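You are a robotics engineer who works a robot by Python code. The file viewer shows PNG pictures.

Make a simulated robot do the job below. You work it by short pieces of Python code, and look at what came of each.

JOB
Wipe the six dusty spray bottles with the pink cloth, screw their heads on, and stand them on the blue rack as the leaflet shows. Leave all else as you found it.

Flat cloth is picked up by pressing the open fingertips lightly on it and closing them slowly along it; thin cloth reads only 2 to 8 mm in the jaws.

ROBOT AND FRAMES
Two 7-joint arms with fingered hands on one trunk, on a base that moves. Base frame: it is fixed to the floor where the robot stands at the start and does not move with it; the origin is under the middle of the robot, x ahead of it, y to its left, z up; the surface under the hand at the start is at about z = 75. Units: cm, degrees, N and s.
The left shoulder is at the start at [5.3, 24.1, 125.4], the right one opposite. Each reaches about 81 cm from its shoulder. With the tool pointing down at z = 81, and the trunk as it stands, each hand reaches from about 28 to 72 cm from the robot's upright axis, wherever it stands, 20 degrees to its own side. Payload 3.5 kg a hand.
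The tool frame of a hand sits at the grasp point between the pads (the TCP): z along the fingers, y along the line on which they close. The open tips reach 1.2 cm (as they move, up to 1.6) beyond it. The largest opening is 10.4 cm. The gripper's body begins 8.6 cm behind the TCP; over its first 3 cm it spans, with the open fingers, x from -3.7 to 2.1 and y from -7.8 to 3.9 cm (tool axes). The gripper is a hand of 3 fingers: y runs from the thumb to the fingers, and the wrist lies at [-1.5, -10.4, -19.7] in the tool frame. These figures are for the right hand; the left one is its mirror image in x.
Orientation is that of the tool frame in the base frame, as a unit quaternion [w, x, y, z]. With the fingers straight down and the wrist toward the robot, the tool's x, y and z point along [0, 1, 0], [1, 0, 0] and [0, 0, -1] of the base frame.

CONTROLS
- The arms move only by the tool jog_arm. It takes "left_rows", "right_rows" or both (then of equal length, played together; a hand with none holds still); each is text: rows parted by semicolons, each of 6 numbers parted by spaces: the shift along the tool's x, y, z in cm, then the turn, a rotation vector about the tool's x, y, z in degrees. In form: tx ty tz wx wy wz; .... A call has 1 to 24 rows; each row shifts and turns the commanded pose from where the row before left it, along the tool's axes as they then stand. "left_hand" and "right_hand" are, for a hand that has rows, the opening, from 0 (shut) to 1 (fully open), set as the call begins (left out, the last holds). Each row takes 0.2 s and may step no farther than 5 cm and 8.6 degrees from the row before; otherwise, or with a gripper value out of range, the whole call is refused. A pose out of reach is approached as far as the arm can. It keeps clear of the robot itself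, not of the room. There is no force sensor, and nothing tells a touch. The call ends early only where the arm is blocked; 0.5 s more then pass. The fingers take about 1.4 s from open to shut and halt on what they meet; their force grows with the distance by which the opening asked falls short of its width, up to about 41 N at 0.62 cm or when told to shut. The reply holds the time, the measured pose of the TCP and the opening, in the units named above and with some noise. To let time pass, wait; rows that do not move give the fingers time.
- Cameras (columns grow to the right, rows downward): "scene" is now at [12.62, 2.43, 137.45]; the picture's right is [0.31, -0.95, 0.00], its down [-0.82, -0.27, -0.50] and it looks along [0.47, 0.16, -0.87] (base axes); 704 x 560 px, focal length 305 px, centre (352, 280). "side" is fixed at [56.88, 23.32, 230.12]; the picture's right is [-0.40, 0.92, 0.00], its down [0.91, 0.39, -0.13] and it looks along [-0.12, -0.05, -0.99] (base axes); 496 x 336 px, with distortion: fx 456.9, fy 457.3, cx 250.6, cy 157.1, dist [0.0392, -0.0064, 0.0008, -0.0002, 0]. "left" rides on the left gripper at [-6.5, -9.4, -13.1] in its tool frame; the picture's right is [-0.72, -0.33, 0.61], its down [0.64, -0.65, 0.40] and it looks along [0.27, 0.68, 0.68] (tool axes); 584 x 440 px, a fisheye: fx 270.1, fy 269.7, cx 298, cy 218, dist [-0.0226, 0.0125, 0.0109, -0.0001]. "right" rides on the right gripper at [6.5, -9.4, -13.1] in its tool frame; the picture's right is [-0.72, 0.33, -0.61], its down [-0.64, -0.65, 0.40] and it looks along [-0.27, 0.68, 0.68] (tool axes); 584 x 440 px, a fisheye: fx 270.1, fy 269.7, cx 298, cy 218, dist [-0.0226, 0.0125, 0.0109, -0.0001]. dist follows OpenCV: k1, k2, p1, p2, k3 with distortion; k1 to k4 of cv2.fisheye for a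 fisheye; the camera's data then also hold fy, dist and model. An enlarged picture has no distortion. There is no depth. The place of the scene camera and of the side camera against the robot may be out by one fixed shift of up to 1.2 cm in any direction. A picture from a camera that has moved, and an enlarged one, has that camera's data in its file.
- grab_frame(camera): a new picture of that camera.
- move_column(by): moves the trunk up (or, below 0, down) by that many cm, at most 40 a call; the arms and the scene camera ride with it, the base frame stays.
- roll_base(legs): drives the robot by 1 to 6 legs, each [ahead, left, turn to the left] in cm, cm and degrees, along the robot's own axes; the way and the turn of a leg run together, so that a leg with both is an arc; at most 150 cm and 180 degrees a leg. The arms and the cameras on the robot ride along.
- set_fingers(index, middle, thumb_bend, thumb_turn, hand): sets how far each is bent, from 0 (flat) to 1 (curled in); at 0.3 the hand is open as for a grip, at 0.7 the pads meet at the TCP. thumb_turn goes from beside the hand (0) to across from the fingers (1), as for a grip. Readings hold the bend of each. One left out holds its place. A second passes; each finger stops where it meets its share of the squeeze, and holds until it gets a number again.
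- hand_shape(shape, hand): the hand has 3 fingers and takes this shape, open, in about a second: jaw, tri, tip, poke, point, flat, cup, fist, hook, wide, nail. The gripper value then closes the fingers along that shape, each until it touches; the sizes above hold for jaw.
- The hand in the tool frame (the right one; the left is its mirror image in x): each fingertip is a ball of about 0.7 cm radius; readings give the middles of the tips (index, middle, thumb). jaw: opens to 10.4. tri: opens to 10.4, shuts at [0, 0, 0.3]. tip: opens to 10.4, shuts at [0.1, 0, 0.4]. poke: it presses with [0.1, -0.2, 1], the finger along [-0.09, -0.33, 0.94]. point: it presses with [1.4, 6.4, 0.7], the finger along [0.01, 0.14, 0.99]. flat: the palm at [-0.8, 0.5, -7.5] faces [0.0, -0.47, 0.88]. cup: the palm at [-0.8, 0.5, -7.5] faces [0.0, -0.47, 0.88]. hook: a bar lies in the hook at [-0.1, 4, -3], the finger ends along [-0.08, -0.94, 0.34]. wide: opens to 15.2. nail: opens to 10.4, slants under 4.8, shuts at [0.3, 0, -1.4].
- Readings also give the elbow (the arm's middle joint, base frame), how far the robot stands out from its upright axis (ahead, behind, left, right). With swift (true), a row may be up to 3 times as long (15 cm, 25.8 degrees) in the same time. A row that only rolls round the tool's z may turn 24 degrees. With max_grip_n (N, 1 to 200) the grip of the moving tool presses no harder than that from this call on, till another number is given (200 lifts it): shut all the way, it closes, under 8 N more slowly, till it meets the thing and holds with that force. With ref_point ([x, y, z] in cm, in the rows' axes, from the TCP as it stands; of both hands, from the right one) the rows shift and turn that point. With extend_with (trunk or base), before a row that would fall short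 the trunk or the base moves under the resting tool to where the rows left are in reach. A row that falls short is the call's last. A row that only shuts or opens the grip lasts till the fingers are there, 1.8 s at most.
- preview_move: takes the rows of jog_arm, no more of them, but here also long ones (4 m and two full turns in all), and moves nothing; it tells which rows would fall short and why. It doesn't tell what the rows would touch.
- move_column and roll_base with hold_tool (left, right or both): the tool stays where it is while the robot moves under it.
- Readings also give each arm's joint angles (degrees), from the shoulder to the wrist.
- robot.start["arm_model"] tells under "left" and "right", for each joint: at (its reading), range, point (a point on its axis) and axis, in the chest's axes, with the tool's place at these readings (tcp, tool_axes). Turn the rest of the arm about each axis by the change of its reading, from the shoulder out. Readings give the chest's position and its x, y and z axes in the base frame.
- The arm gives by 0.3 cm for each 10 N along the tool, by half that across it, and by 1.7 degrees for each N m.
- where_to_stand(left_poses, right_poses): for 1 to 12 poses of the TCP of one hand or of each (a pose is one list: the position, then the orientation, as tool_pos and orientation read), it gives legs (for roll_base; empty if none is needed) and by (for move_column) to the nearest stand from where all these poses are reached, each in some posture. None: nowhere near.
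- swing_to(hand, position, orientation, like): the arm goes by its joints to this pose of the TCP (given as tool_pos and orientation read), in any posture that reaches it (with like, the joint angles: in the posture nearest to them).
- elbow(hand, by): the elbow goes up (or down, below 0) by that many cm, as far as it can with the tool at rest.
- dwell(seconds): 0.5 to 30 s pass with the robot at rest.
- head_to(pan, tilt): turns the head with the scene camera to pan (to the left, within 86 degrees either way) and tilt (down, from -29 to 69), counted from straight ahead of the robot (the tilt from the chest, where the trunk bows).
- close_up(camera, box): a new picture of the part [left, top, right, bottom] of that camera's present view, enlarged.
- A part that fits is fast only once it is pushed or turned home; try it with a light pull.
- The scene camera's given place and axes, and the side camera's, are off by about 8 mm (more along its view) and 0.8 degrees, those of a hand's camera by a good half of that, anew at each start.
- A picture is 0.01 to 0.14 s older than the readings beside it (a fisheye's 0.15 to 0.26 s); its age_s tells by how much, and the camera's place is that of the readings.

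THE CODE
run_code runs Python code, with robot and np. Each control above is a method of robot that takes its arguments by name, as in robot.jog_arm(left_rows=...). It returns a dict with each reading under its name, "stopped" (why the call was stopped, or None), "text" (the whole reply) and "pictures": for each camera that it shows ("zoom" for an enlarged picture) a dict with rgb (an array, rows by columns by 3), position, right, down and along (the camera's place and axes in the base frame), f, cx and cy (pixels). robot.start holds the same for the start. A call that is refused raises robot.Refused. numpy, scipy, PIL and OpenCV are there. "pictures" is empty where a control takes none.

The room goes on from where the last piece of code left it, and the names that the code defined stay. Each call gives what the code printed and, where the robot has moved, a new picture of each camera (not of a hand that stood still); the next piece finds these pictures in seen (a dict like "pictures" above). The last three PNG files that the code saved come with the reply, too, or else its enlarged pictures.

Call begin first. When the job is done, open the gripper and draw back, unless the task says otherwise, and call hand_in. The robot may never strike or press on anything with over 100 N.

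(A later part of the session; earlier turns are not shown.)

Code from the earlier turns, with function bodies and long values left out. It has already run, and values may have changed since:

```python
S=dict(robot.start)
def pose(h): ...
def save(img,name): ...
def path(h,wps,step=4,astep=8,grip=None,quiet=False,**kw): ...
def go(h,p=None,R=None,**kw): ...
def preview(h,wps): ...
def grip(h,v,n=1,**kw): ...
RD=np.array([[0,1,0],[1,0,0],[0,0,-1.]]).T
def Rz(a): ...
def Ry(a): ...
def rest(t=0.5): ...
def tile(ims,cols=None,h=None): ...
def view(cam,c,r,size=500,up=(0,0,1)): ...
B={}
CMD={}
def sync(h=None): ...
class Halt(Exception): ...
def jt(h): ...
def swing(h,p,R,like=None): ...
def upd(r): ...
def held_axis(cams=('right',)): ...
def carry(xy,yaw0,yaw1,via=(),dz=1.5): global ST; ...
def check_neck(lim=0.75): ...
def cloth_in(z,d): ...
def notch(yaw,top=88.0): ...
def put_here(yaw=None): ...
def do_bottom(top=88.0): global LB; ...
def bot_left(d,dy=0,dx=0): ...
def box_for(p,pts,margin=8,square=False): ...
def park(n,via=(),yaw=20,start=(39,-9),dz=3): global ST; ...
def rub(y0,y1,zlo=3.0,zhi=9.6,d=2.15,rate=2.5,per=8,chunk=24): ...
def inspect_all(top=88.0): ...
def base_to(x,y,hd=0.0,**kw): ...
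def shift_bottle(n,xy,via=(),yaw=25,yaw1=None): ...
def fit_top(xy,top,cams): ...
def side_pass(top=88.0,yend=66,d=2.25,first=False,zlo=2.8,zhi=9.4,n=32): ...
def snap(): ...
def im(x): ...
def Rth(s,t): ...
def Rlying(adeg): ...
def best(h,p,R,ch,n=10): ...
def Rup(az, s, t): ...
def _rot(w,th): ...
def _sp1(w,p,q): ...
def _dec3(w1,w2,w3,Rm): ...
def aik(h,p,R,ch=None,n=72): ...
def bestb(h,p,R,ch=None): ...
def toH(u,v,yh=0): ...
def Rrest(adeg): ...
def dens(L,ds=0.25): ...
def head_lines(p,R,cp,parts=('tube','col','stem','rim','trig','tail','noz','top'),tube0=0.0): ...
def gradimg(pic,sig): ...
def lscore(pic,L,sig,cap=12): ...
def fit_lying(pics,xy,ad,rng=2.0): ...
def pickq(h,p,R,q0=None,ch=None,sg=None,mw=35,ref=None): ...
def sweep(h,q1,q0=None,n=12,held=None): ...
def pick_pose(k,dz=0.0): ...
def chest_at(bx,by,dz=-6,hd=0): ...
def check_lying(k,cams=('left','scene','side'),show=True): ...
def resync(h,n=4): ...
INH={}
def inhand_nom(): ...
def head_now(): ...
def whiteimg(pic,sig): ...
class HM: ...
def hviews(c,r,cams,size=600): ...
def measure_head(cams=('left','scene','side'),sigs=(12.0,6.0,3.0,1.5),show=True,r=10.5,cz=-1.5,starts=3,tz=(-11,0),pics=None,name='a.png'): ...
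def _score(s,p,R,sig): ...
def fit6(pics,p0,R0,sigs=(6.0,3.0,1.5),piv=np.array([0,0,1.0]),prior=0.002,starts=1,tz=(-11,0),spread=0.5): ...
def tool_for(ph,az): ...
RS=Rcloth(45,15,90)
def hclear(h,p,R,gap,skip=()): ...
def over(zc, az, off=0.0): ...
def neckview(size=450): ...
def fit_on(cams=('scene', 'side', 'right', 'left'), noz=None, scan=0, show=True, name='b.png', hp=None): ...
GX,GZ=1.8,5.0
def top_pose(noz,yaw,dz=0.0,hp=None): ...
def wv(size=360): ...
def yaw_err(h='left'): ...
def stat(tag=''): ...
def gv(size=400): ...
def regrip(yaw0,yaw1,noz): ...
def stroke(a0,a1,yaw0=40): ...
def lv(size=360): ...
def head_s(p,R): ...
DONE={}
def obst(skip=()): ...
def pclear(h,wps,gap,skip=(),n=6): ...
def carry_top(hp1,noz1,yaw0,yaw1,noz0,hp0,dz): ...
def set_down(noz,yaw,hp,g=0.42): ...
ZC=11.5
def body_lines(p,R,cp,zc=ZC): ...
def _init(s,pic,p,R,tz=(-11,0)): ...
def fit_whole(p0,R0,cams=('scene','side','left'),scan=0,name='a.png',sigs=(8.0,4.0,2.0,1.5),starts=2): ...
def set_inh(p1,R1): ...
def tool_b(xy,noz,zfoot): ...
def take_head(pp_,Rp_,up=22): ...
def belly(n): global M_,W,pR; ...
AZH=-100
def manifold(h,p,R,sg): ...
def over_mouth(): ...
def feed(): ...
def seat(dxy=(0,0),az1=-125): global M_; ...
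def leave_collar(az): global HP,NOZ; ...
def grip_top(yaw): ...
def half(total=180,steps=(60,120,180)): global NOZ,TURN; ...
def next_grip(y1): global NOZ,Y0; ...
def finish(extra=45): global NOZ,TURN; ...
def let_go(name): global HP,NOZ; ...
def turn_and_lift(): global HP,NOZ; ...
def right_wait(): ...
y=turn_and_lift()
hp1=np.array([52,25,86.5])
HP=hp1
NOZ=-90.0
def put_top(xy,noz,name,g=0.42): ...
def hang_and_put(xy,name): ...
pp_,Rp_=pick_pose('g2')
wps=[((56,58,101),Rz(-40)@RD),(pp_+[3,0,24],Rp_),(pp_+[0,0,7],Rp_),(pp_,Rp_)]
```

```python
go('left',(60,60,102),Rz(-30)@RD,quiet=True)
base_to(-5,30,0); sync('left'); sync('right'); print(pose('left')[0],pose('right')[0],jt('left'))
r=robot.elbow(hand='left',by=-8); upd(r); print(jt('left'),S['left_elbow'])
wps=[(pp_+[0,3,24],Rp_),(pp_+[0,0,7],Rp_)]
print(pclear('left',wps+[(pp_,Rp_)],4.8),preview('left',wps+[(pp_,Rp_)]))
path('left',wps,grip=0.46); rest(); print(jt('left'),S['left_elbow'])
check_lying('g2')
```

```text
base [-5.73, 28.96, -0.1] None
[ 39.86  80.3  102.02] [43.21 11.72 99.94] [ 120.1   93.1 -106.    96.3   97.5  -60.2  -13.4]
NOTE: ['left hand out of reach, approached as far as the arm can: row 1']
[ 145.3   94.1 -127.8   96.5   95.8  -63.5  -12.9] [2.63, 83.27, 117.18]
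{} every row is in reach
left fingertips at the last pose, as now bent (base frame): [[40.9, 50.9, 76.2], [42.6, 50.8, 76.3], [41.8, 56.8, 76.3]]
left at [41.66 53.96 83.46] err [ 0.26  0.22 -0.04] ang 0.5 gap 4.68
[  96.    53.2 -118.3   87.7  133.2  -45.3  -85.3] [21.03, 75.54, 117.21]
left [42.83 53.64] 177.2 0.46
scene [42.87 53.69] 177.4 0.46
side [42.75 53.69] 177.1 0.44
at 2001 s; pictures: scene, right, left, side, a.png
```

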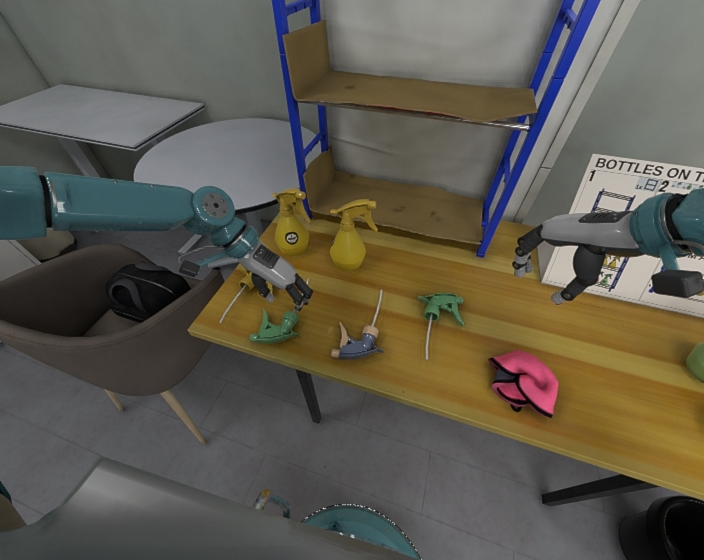

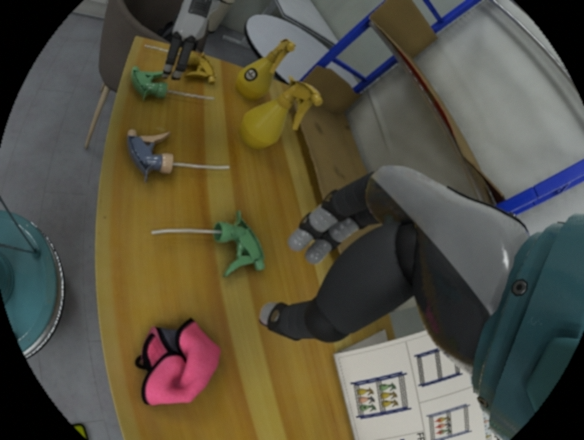

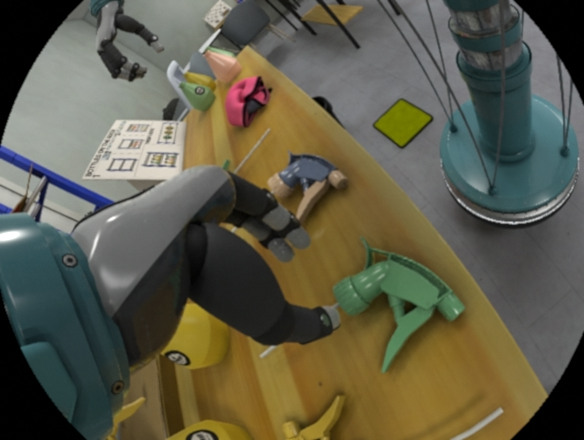

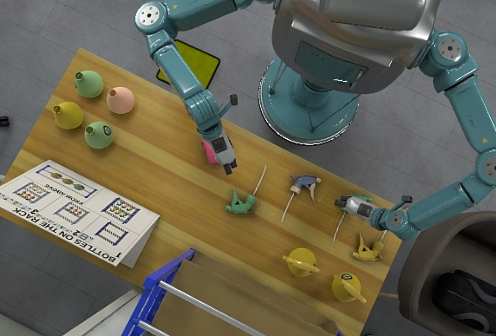

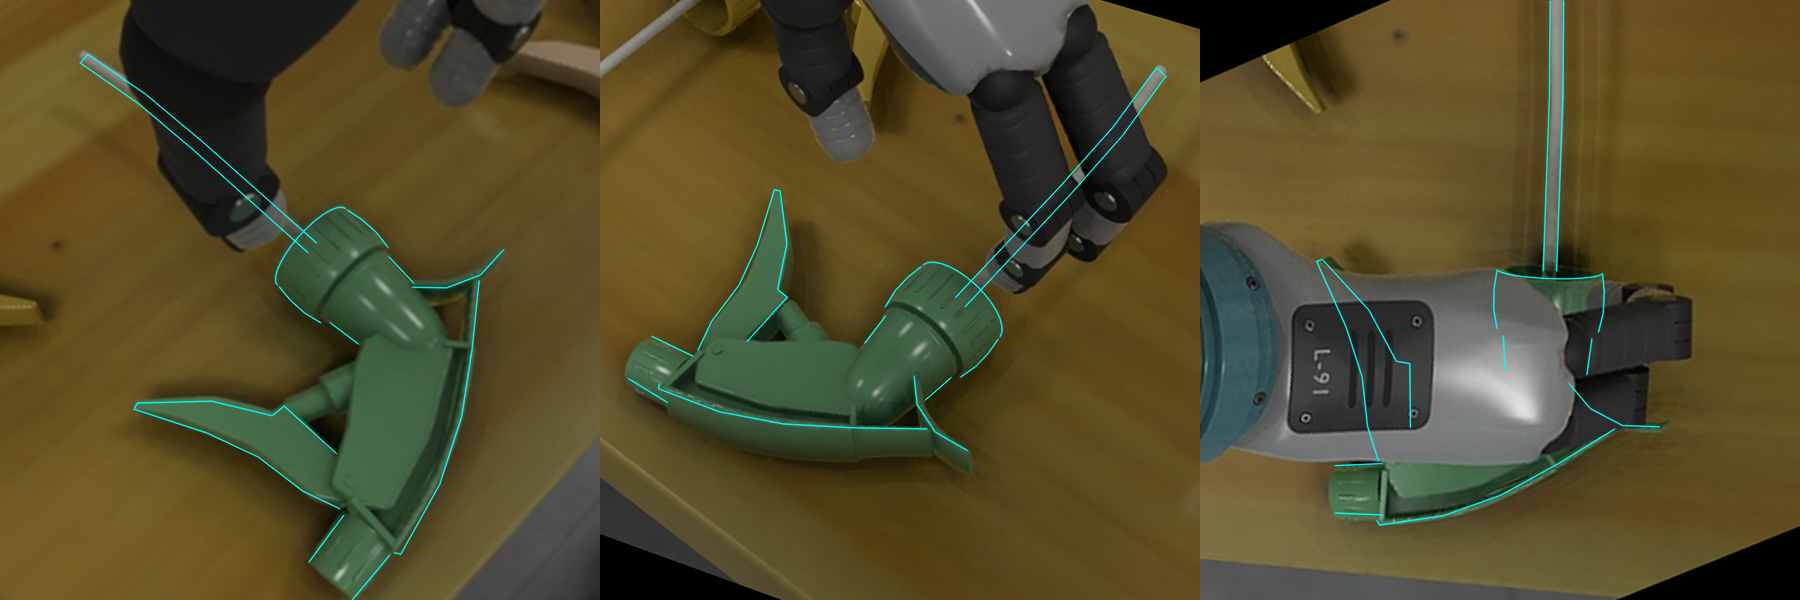

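```python
def exact(h,p,R,tol=0.12,**kw):
    p=np.array(p,float); go(h,p,R,quiet=True,**kw); rest()
    e=pose(h)[0]-p
    if np.linalg.norm(e)>tol:
        CMD[h]=(CMD[h][0]+e,CMD[h][1]); go(h,p,R,quiet=True,step=1); rest(); print('corrected',e,'->',pose(h)[0]-p)
def take_head(pp_,Rp_,up=22):
    exact('left',pp_+[0,0,2.8],Rp_,step=3); go('left',pp_+[0,0,0.25],Rp_,step=1); rest()
    grip('left',0.0,2,max_grip_n=15); rest(); print(S['left_finger_gap'],S['left_fingertips'])
    go('left',pp_+[0,0,3],Rp_,step=1,quiet=True); go('left',pp_+[0,0,up],Rp_,step=3,quiet=True); rest(); print(S['left_finger_gap'],S['left_fingertips'])
    INH['p'],INH['R']=inhand_nom(); INH['p']=np.array([1.5,-0.2,-0.1]); INH['R']=INH['R']@Ry(-3)
r=robot.elbow(hand='left',by=-9); upd(r); print(jt('left'),S['left_elbow'])
take_head(pp_+[0.06,0,0],Rp_,up=18)
pics=measure_head(starts=3); print(jt('left'),S['left_elbow'])
wps=[((45,50,97),Rz(-45)@RD),((46,48,99),RD),tool_for((42,48,101),-90)]
print(preview('left',wps))
```

```text
[ 62.3  54.4 -68.   87.8 104.6 -64.2 -72.6] [17.74, 75.97, 108.3]
corrected [ 0.04  0.05 -0.19] -> [0.01 0.03 0.15]
left at [41.62 53.89 76.96] err [0.16 0.15 0.21] ang 0.4 gap 4.68
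2.47 [[-0.6, 1.56, 0.5], [1.14, 1.97, 0.41], [-0.01, -2.24, 0.29]]
2.46 [[-0.6, 1.56, 0.5], [1.14, 1.97, 0.41], [-0.01, -2.24, 0.29]]
in hand [ 1.32 -0.18  0.38] rot from nominal [-0.46 -4.44  7.4 ] moved [-0.16 -0.02 -0.49] score 0.91
[ 71.5  58.  -62.4  95.8 107.4 -75.  -61.6] [17.46, 77.46, 112.41]
every row is in reach
left fingertips at the last pose, as now bent (base frame): [[43.5, 48.0, 103.1], [43.9, 47.9, 101.4], [39.8, 48.5, 102.2]]
at 2012 s; pictures: scene, left, side, a.png
```

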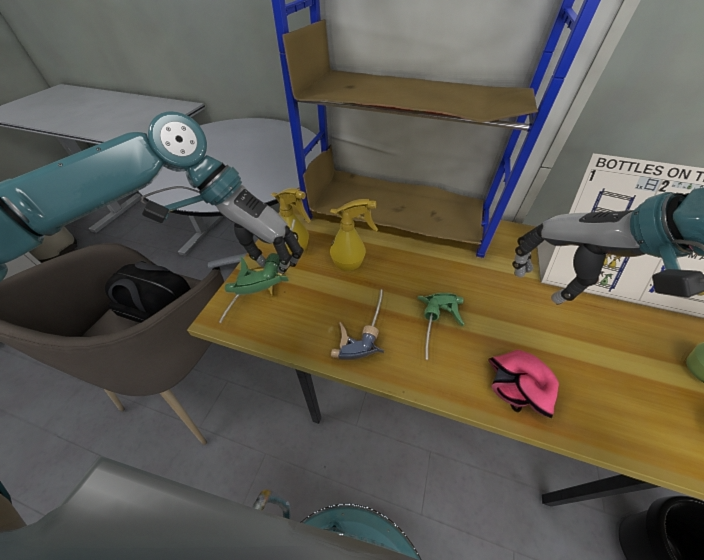

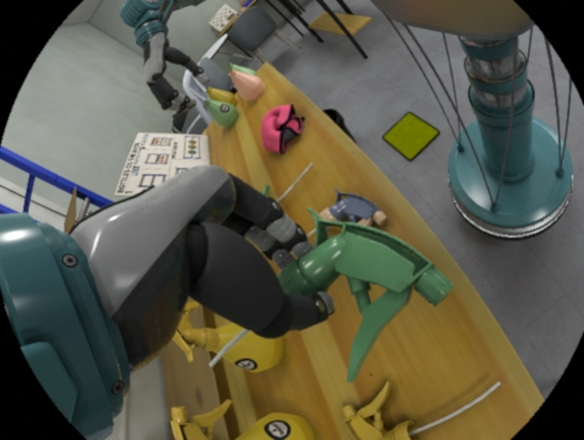

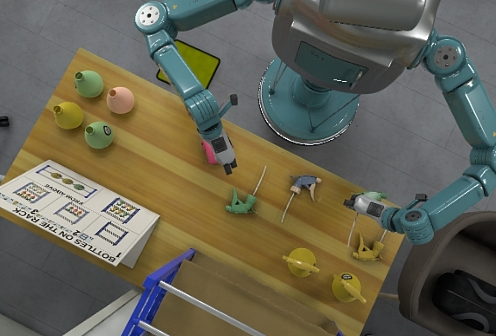

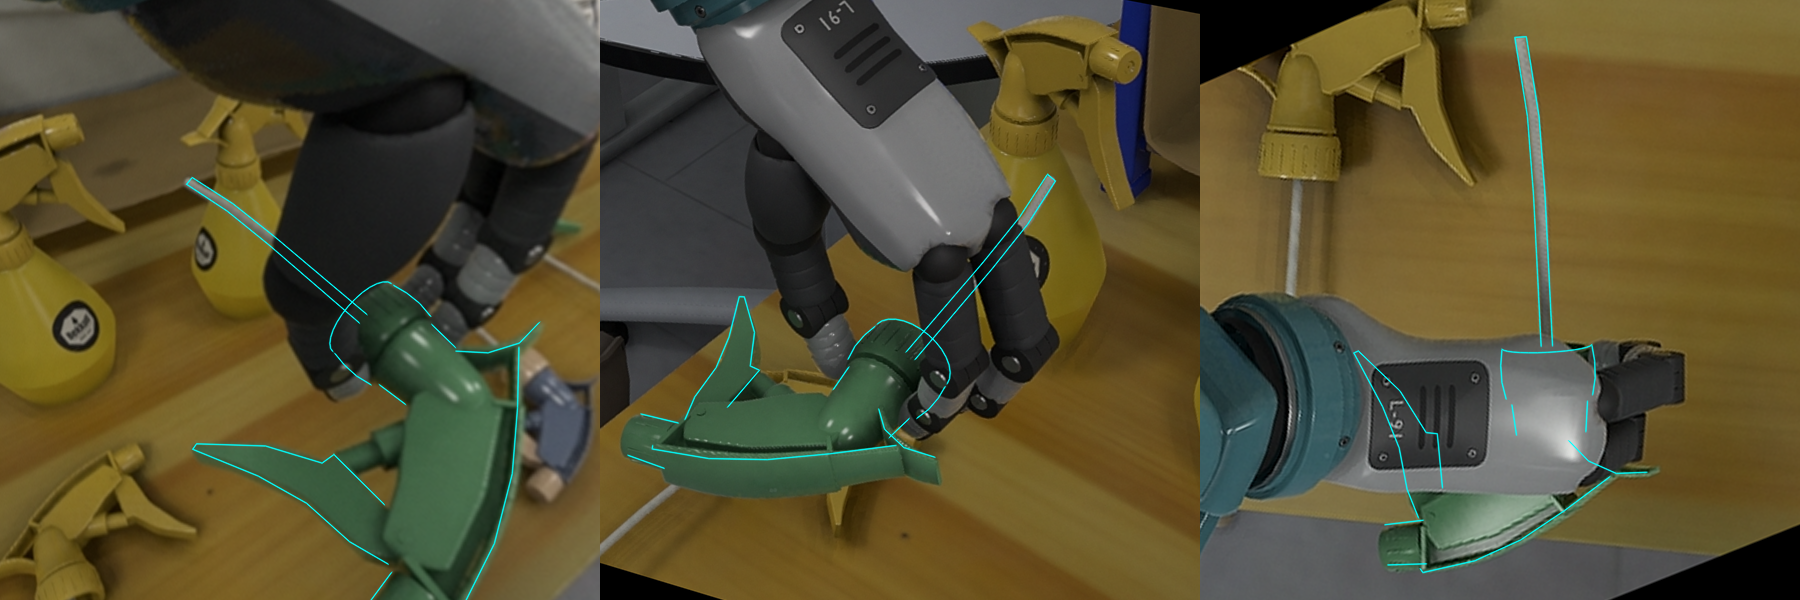

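```python
path('left',wps); print(jt('left'),S['left_elbow'],S['left_finger_gap'])
base_to(3,1.5,-15); sync('left'); sync('right'); print(pose('left')[0],pose('right')[0],jt('left'))
M_=np.array([52,-6.5,88.]); print(preview('left',[over(101,AZH,0.4),over(88,AZH),over(87,-135)]))
o_=shift_bottle('G1',(52,-6.5),yaw=25); print(B['G1'])
```

```text
left at [ 42.14  48.45 102.6 ] err [0.02 0.08 0.27] ang 0.4 gap 2.46
[ 20.2  54.2 -21.3 100.  148.2 -39.9  -6.2] [7.74, 77.1, 101.61] 2.46
base [-0.91, 0.11, -14.9] None
[ 50.56   6.95 102.5 ] [ 42.33 -28.93 100.02] [ 20.2  54.3 -21.5 100.  148.3 -39.8  -5.9]
left hand would fall short: row 3 (row 3: the arm is stretched; short by 0.3 cm and 6.0 degrees; the last pose is in reach with the trunk moved by -10.0 cm; with extend_with the robot looks for a place from which the rows are in reach)
left fingertips at the last pose, as now bent (base frame): [[53.1, -7.8, 89.1], [53.4, -8.2, 87.4], [51.0, -4.8, 88.3]]
G1 found [ 51.8 -31.6  88. ] shift [0.   0.05]
notch 2027.7 gap 1.99 tips [[0.63, 1.83, 0.34], [-1.17, 1.92, 0.34], [-0.21, -1.54, 0.51]] bend [0.61, 0.61, 0.7, 1.0] err [-0.12  0.16 -0.04]
G1 now [51.35 -6.7  88.  ]
[51.35 -6.7  88.  ]
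at 2035 s; pictures: scene, right, left, side, f.png
```

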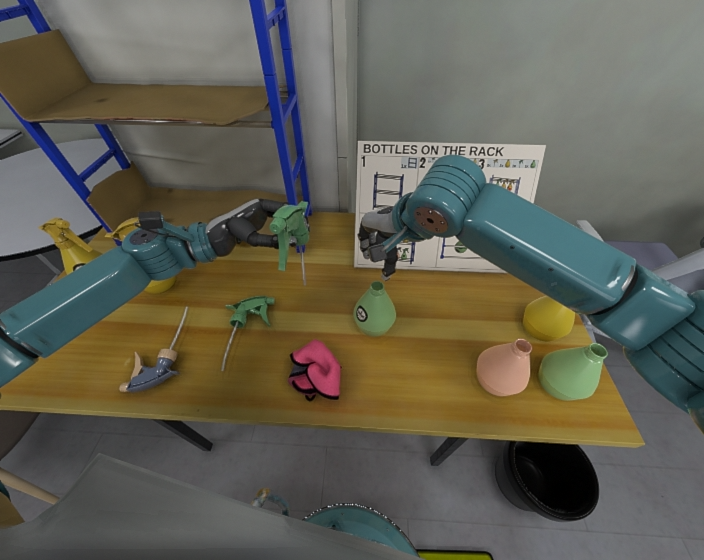

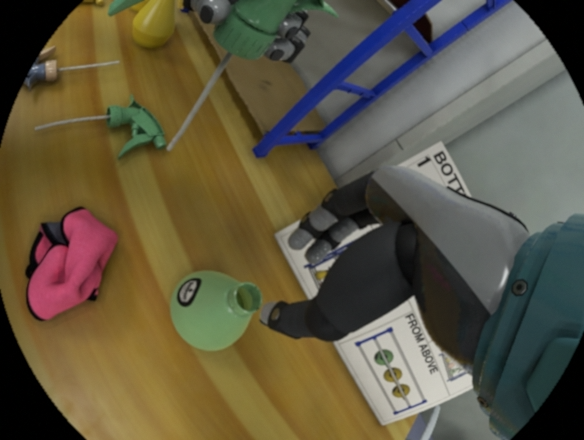

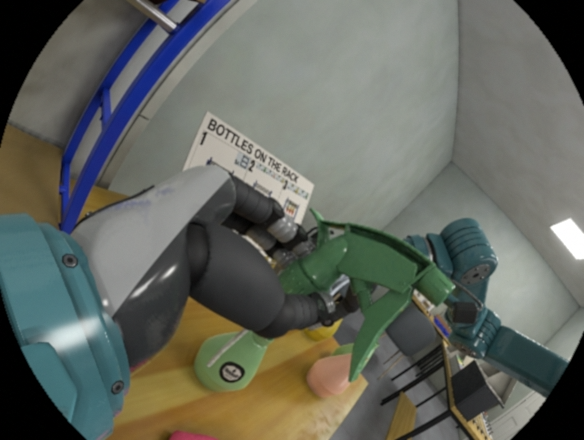

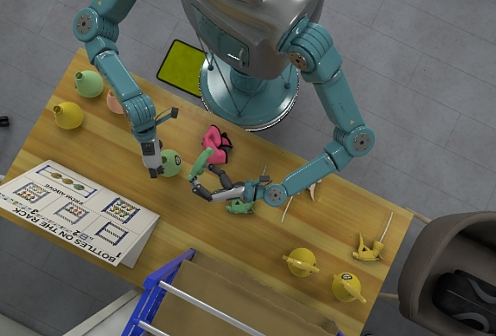

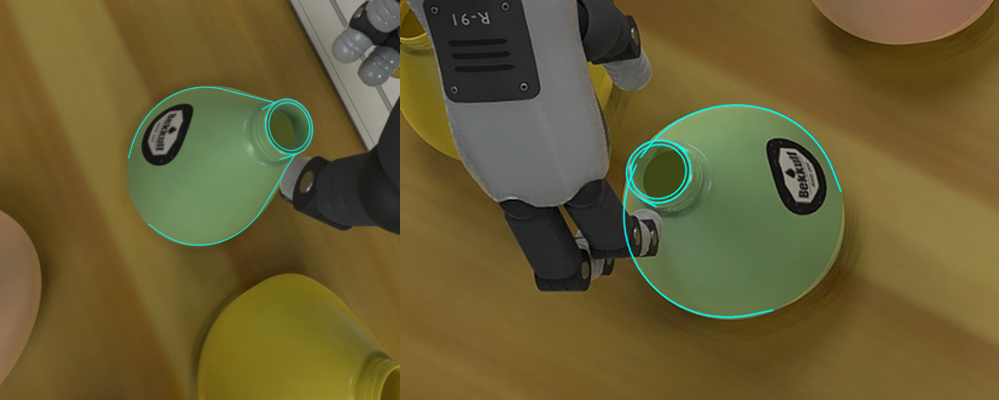

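```python
base_to(3,1.8,-15); sync('left'); sync('right')
go('left',*tool_for((51,14,101),-105),quiet=True); print(jt('left'))
belly('G1')
print(preview('left',[over(101,AZH,0.4),over(88,AZH),over(87,-135)]))
a=over_mouth()
```

```text
base [2.88, 2.25, -15.2] None
[  1.6  53.5  -0.4 104.  144.9 -48.7  -3.4]
[ 43.43  31.42 -73.81 124.58 153.03  63.38 -28.14] 10.969872931512327 94.91326406049436
swing right [ 42.6  31.1 -72.8 124.6 153.2  63.  -29.4] err [0.02 0.04 0.11] 0.4 None
bottle [51.35 -6.7  88.  ]
right at [51.38 -6.63 79.04] err [0.03 0.07 0.04] ang 0.3 gap 10.3
8.5 [[0.66, 4.92, 0.41], [-1.08, 4.89, 0.39], [0.0, -4.92, 0.36]] [ 30.7  19.5 -76.   86.6 119.7  44.1  -0.2]
rim [51.4  -6.95 88.  ] low [51.4 -6.9 88. ]
every row is in reach
left fingertips at the last pose, as now bent (base frame): [[52.3, -8.2, 89.2], [52.7, -8.4, 87.5], [50.3, -5.1, 88.3]]
[ 29.9  39.  -39.3 108.5 110.8 -14.4  21.2] [31.48, 37.71, 96.98]
in hand [ 1.42 -0.15  0.28] rot from nominal [-2.59 -6.54  7.59] moved [ 0.06  0.09 -0.09] score 0.73
tip [51.31 -6.33 89.26] axis [ 0.03 -0.04  1.  ]
rim [51.35 -7.   88.  ] [51.4  -6.95 88.  ]
at 2055 s; pictures: scene, right, left, side, b.png
```

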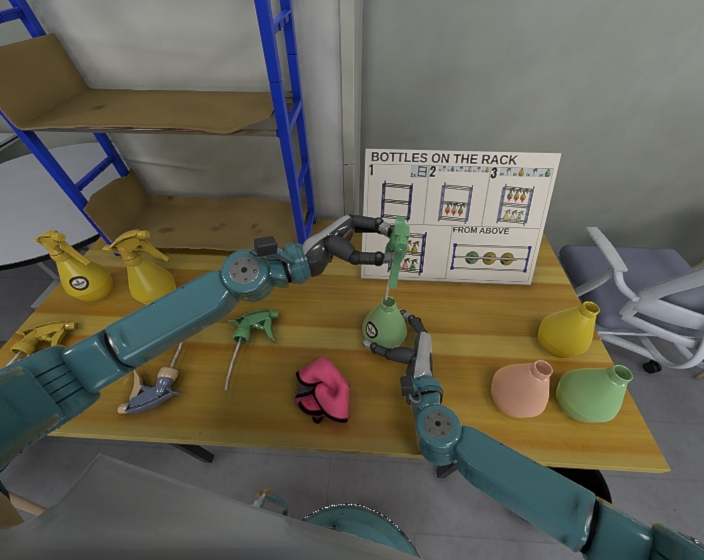

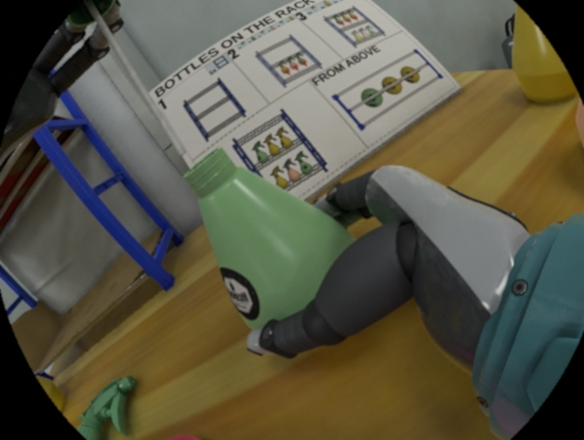

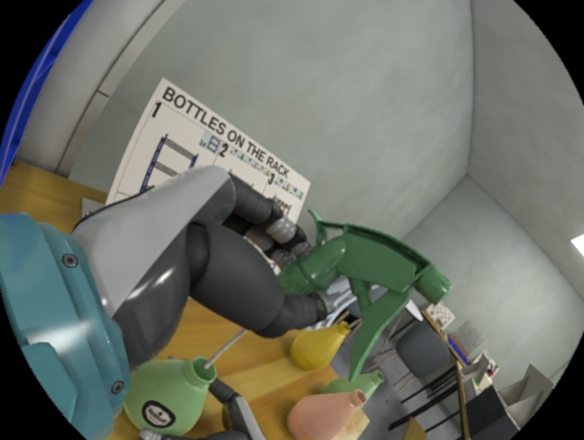

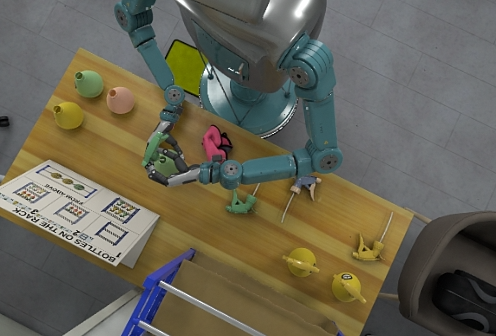

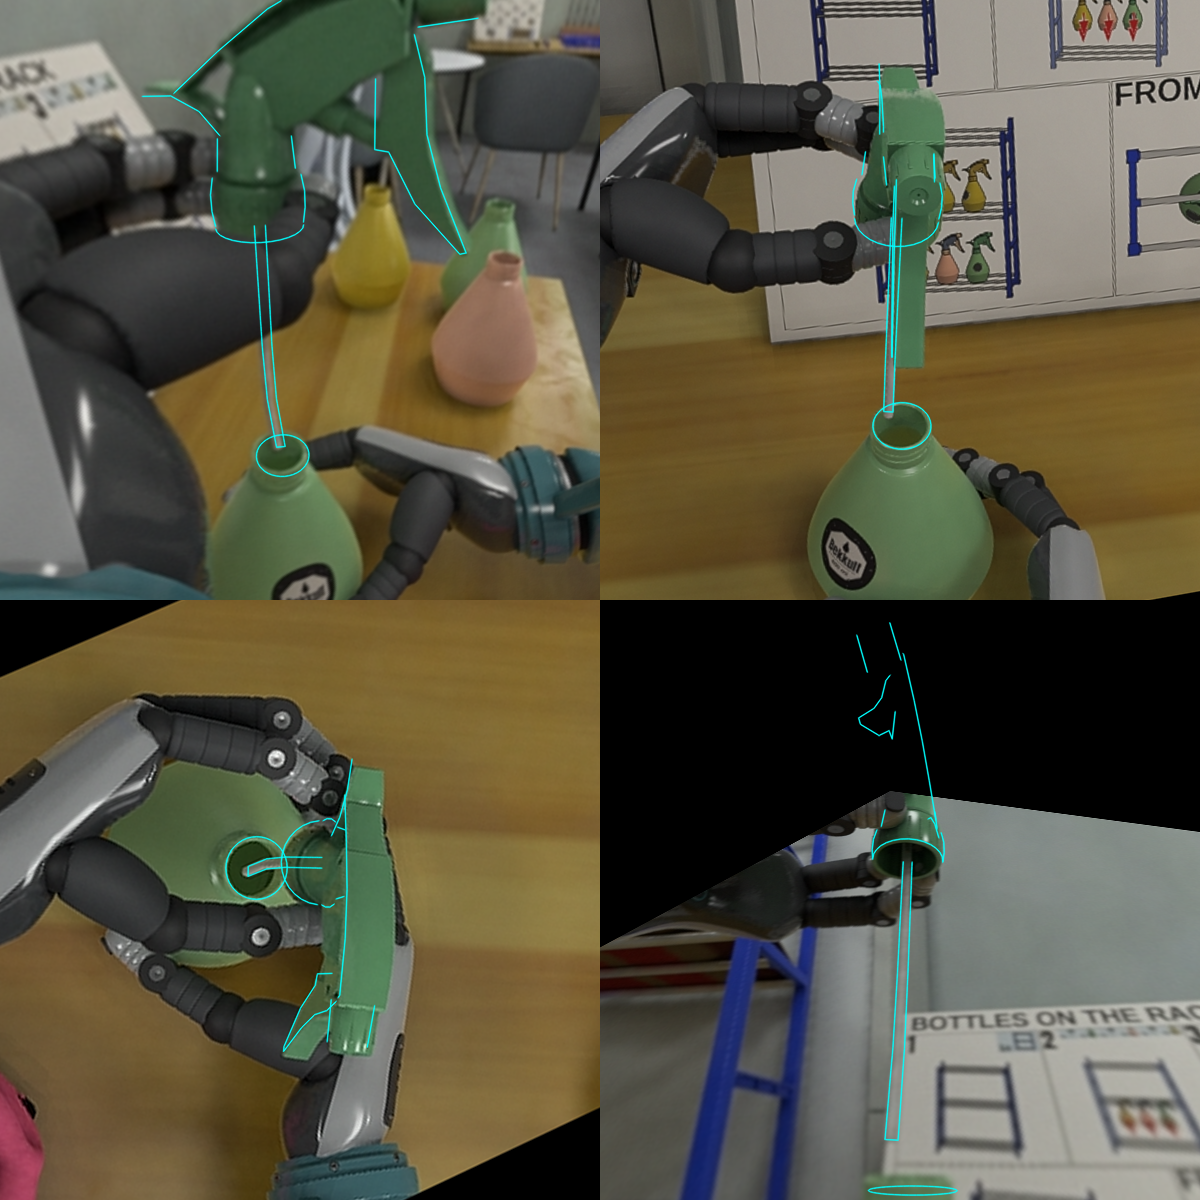

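```python
M_=np.array([51.38,-6.92,88.0]); feed()
```

```text
[ 15.5  18.5 -22.2  86.7 123.6 -36.8 -16.7] [24.19, 30.34, 90.55] [0.06 0.03 0.02]
in hand [ 1.49 -0.15  0.44] rot from nominal [ 0.8  -5.54  6.2 ] moved [-0.04 -0.16 -0.07] score 0.56
collar [51.42 -6.97 88.58] axis [-0.    0.03  1.  ] mouth [51.38 -6.92 88.  ]
at 2059 s; pictures: scene, left, side, b.png
```

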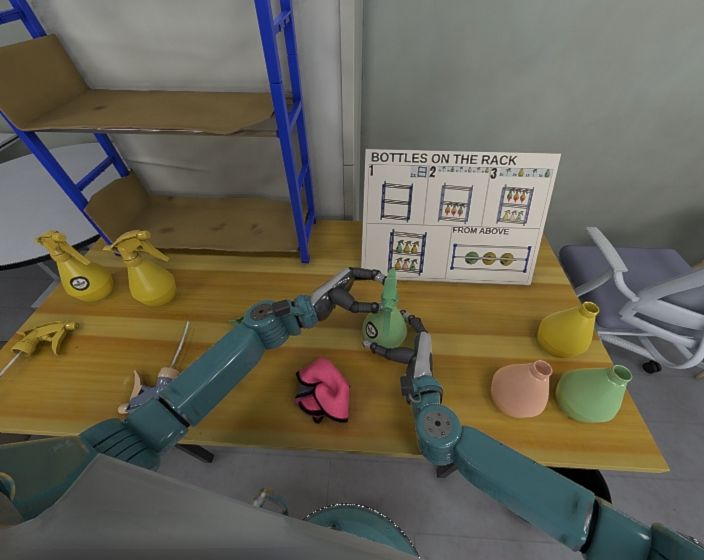

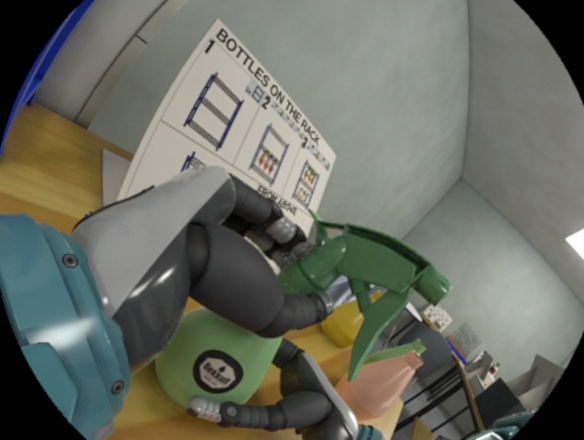

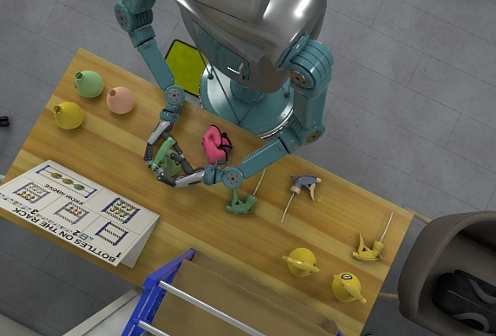

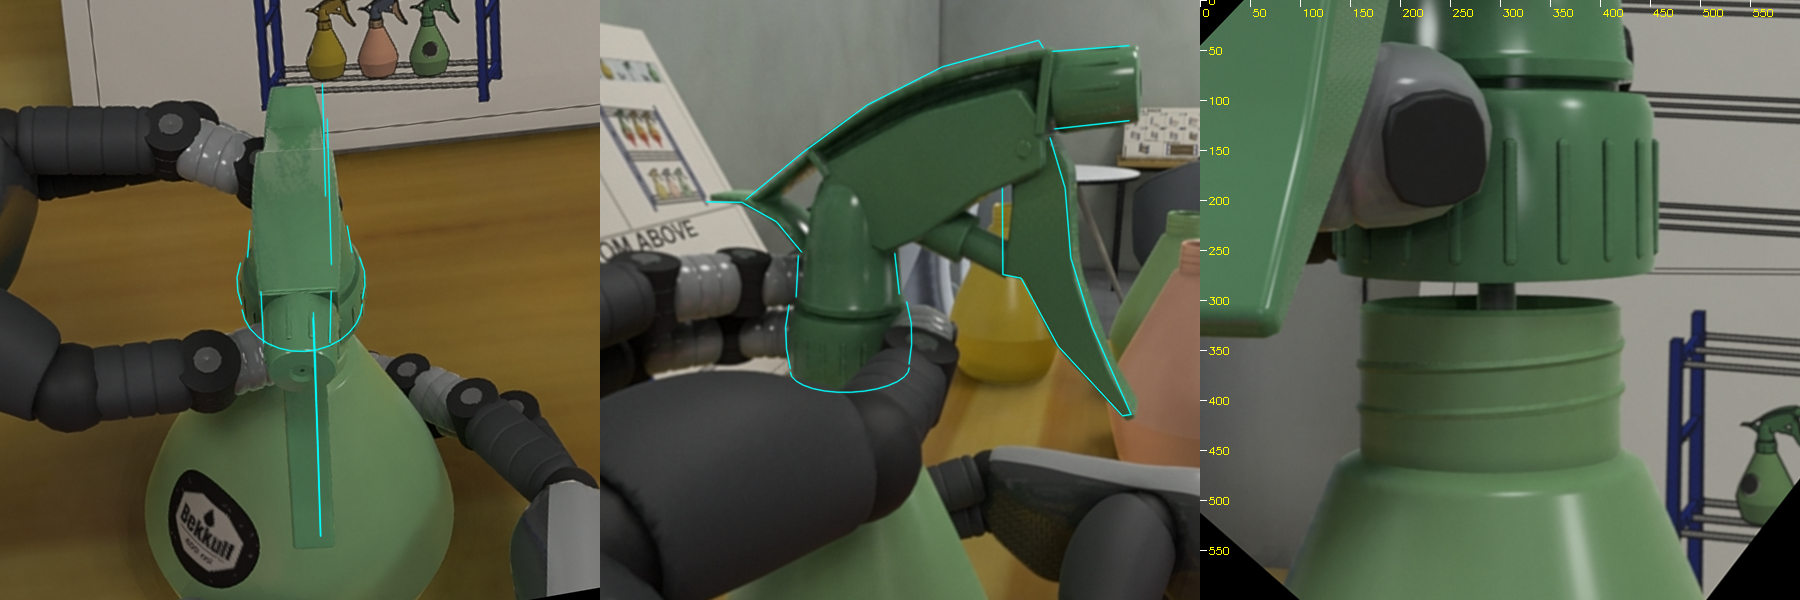

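```python
INH['p']=INH['p']+np.array([0.12,0,0])
seat((0.08,0.0),az1=-120)
```

```text
88.3 -100 [-0.01 -0.05  0.08] 2.39 [51.34 -6.6  78.88]
87.7 -100 [ 0.15 -0.09  0.23] 2.37 [51.32 -6.6  78.88]
87.2 -100 [-0.04 -0.02  0.51] 2.4 [51.31 -6.58 78.88]
86.8 -100 [-0.    0.01  0.19] 2.54 [51.33 -6.63 78.88]
86.75 -120 [ 0.02 -0.04  0.26] 2.42 [51.34 -6.63 78.89]
[ 31.   17.4 -26.5  64.2 125.8 -61.6 -18.1]
at 2066 s; pictures: scene, left, side, b.png
```

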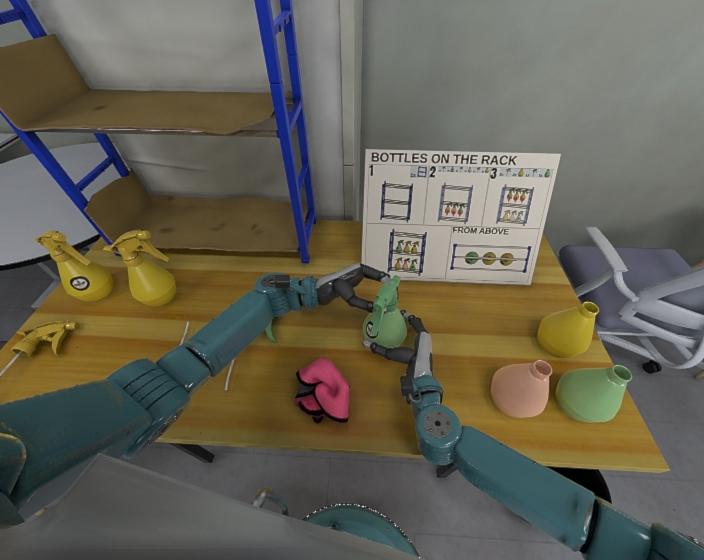

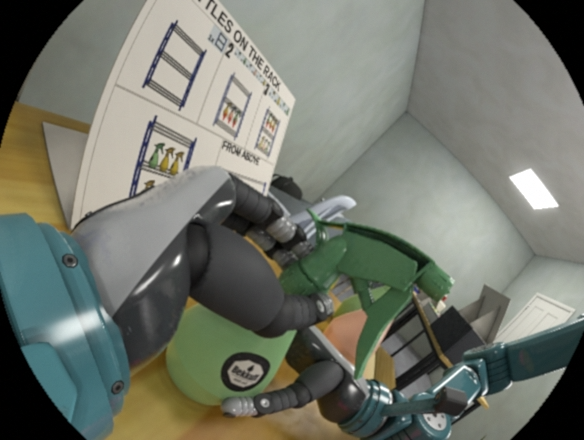

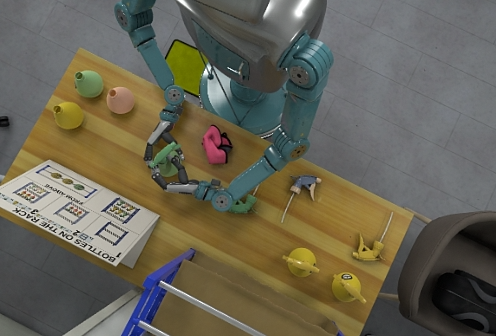

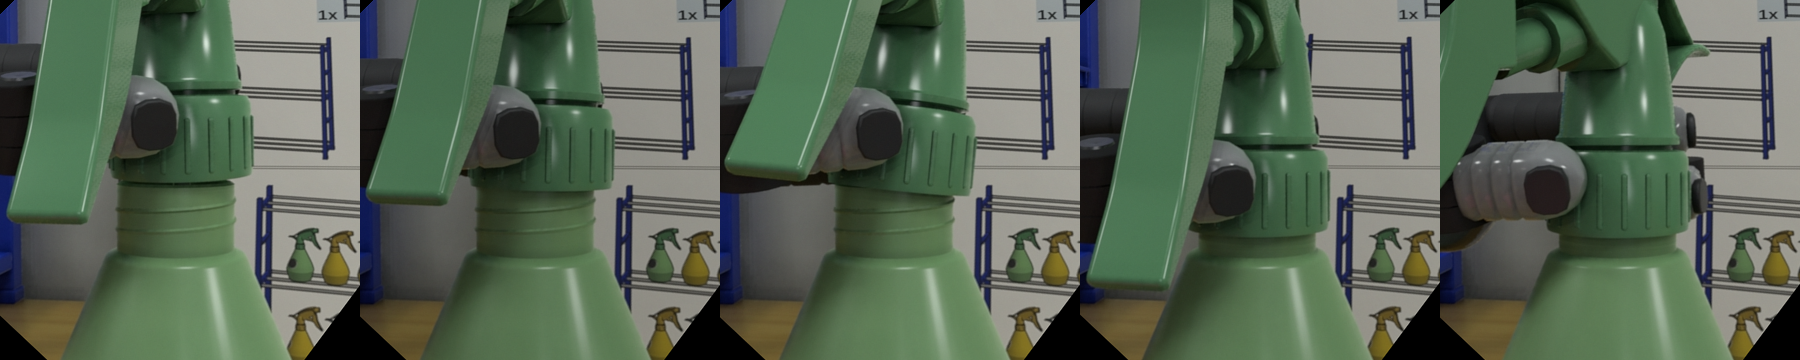

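```python
leave_collar(-131); TURN=31.0
pt_,Rt_=top_pose(NOZ,-40,11)
if jt('left')[5]>0:
    q,m=pickq('left',pt_,Rt_,sg=-1,ref=[95,35,-100,110,60,-60,60]); swing('left',pt_,Rt_,like=q.tolist())
Y0=NOZ-90
wps=[top_pose(NOZ,-20,10),top_pose(NOZ,10,7),top_pose(NOZ,Y0,4.5)]
print(NOZ,HP,preview('left',wps+[top_pose(NOZ-a,Y0-a) for a in range(0,181,30)]))
```

```text
head at [51.37 -6.85 86.9 ] noz 142.7 axis [-0.   -0.01  1.  ] score 0.54
[ 22.3  41.2 -21.8 108.2 122.3 -32.9  12.8]
142.65295436238586 [51.37 -6.85 86.97] every row is in reach
left fingertips at the last pose, as now bent (base frame): [[50.5, -9.9, 91.9], [51.8, -10.8, 91.9], [54.7, -5.3, 92.0]]
at 2072 s; pictures: scene, left, side, a.png
```

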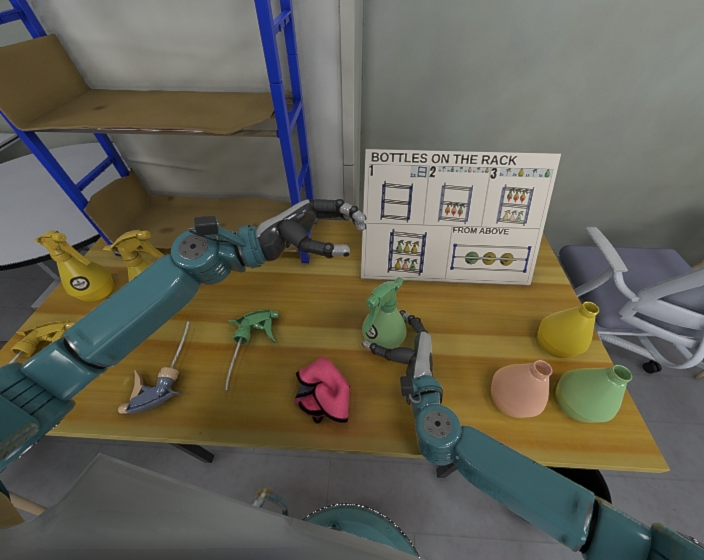

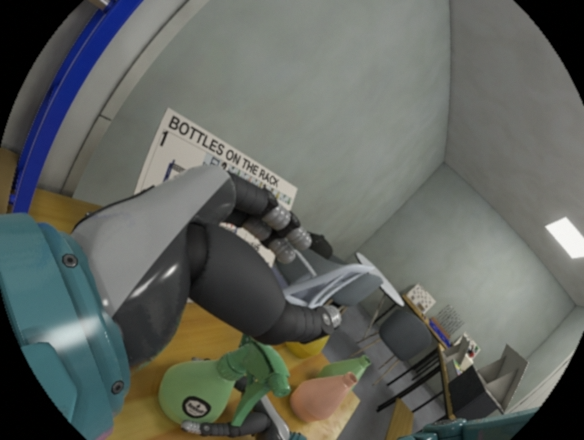

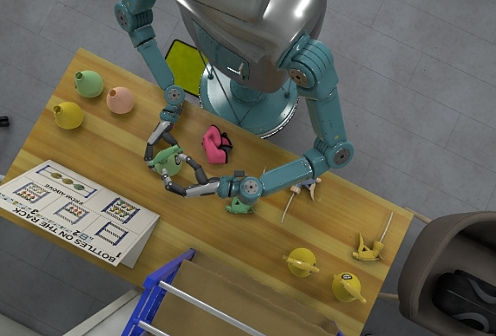

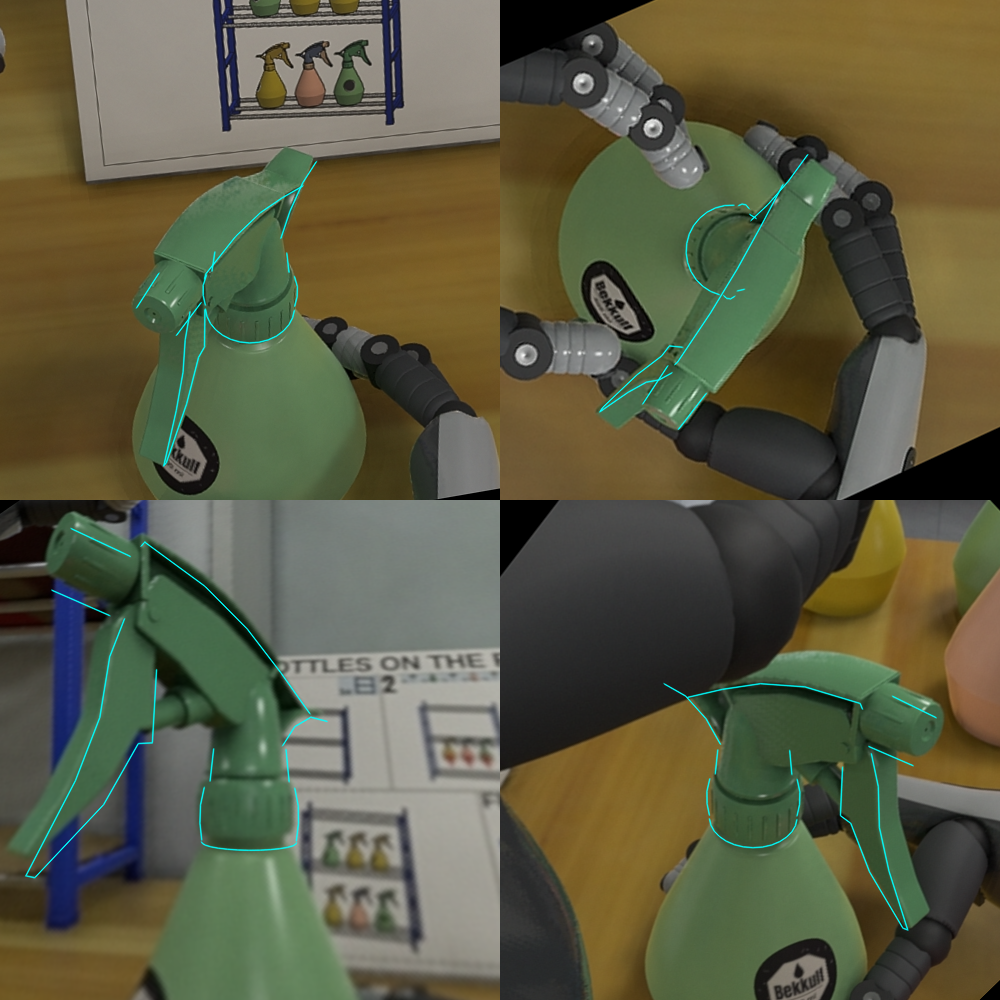

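```python
TURN=29.0
path('left',wps,grip=0.42,quiet=True); print(jt('left'))
grip_top(Y0); ims1,y1=half(steps=(65,130,192))
next_grip(y1); ims2,y1=half(steps=(65,130,188))
save(tile(ims1+ims2),'a.png')
def finish(extra=45):
    global NOZ,TURN
    rem=540-TURN; ims=[]; a0=0; n=0
    for a in [rem/2,rem-15]+list(np.arange(rem,rem+extra+1,9)):
        stroke(a0,a,Y0); a0=a
        if a>=rem-15: ims.append(view('right',HP+[0,0,0.3],4,size=300)['rgb'])
        if yaw_err()[2]>0.85 and a>rem+15: break
    print('hand turned to',TURN+a0); NOZ-=rem; TURN=540
    save(tile(ims,4),'b.png'); return Y0-a0
next_grip(y1); y1=finish()
```

```text
[ 104.4    2.1 -102.2   89.    80.1 -111.4  151.9]
grip dp [-0.    0.11  0.01] drot [ 0.15  0.07 -0.1 ] gap 0.94 [-0.46  1.08  1.04  1.06 -0.07 -1.28] | R [51.33 -6.63 78.9 ] 8.37
65 dp [-0.06  0.06 -0.03] drot [0.2  0.3  0.01] gap 0.87 [-0.52  1.13  1.15  1.03 -0.08 -1.39] | R [51.33 -6.61 78.9 ] 8.41
130 dp [-0.02 -0.   -0.07] drot [-0.01  0.11 -0.02] gap 0.87 [-0.6   0.94  1.15  1.03 -0.08 -1.39] | R [51.33 -6.61 78.89] 8.39
192 dp [-0.17  0.09 -0.02] drot [ 0.2   0.16 -0.3 ] gap 0.87 [-0.6   0.94  1.15  1.03 -0.08 -1.39] | R [51.34 -6.79 79.04] 8.39
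turned 221.0
head at [51.34 -6.74 86.74] noz -45.7 axis [-0.02 -0.01  1.  ] score 0.43
grip dp [ 0.01  0.11 -0.12] drot [ 0.3   0.11 -0.09] gap 0.93 [-0.95  1.14  1.11  1.25 -0.06 -1.25] | R [51.33 -6.76 79.01] 8.4
65 dp [-0.02  0.01 -0.22] drot [0.   0.   0.27] gap 0.91 [-1.19  0.93  1.04  1.05 -0.05 -1.49] | R [51.31 -6.76 79.01] 8.34
130 dp [-0.02 -0.07 -0.13] drot [-0.11 -0.    0.15] gap 0.86 [ 0.04  1.23  1.07  0.88 -0.2  -1.26] | R [51.45 -6.53 79.02] 8.45
188 dp [-0.1   0.04 -0.08] drot [0.12 0.46 0.12] gap 0.86 [-0.17  1.    1.13  0.98  0.32 -1.47] | R [51.44 -6.74 78.99] 8.51
turned 409.0
head at [51.52 -6.86 86.39] noz -236.8 axis [-0.01  0.01  1.  ] score 0.41
grip dp [-0.05  0.04 -0.38] drot [ 0.36 -0.06  0.12] gap 1.2 [-1.02  1.28  1.11  1.49 -0.16 -1.16] | R [51.34 -6.63 78.92] 8.51
65.5 dp [-0.05 -0.05 -0.35] drot [-0.05 -0.16 -0.18] gap 1.09 [-0.26  1.32  1.1   1.24  0.01 -1.14] | R [51.5  -6.61 79.03] 8.5
116.0 dp [ 0.06  0.02 -0.28] drot [-0.22 -0.24 -0.23] gap 1.05 [-0.69  1.17  1.08  1.3  -0.08 -1.21] | R [51.39 -6.74 79.1 ] 8.54
131.0 dp [-0.06  0.   -0.19] drot [ 0.1  -0.24 -0.03] gap 1.08 [-0.68  1.31  1.11  1.19 -0.14 -1.19] | R [51.37 -6.8  79.13] 8.57
140.0 dp [ 0.01 -0.04 -0.15] drot [-0.1   0.13  0.44] gap 1.09 [-0.68  1.31  1.14  1.08 -0.29 -1.27] | R [51.43 -6.88 79.14] 8.57
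149.0 dp [ 0.16 -0.02 -0.08] drot [-0.19 -0.31  0.58] gap 0.97 [-0.75  1.38  1.14  1.08 -0.38 -1.24] | R [51.43 -6.88 79.11] 8.48
158.0 dp [ 0.17  0.02 -0.04] drot [ 0.11 -0.03  0.91] gap 1.0 [-0.72  1.37  1.04  1.03 -0.53 -1.22] | R [51.43 -6.92 79.13] 8.47
hand turned to 567.0
at 2132 s; pictures: scene, left, side, a.png, b.png
```

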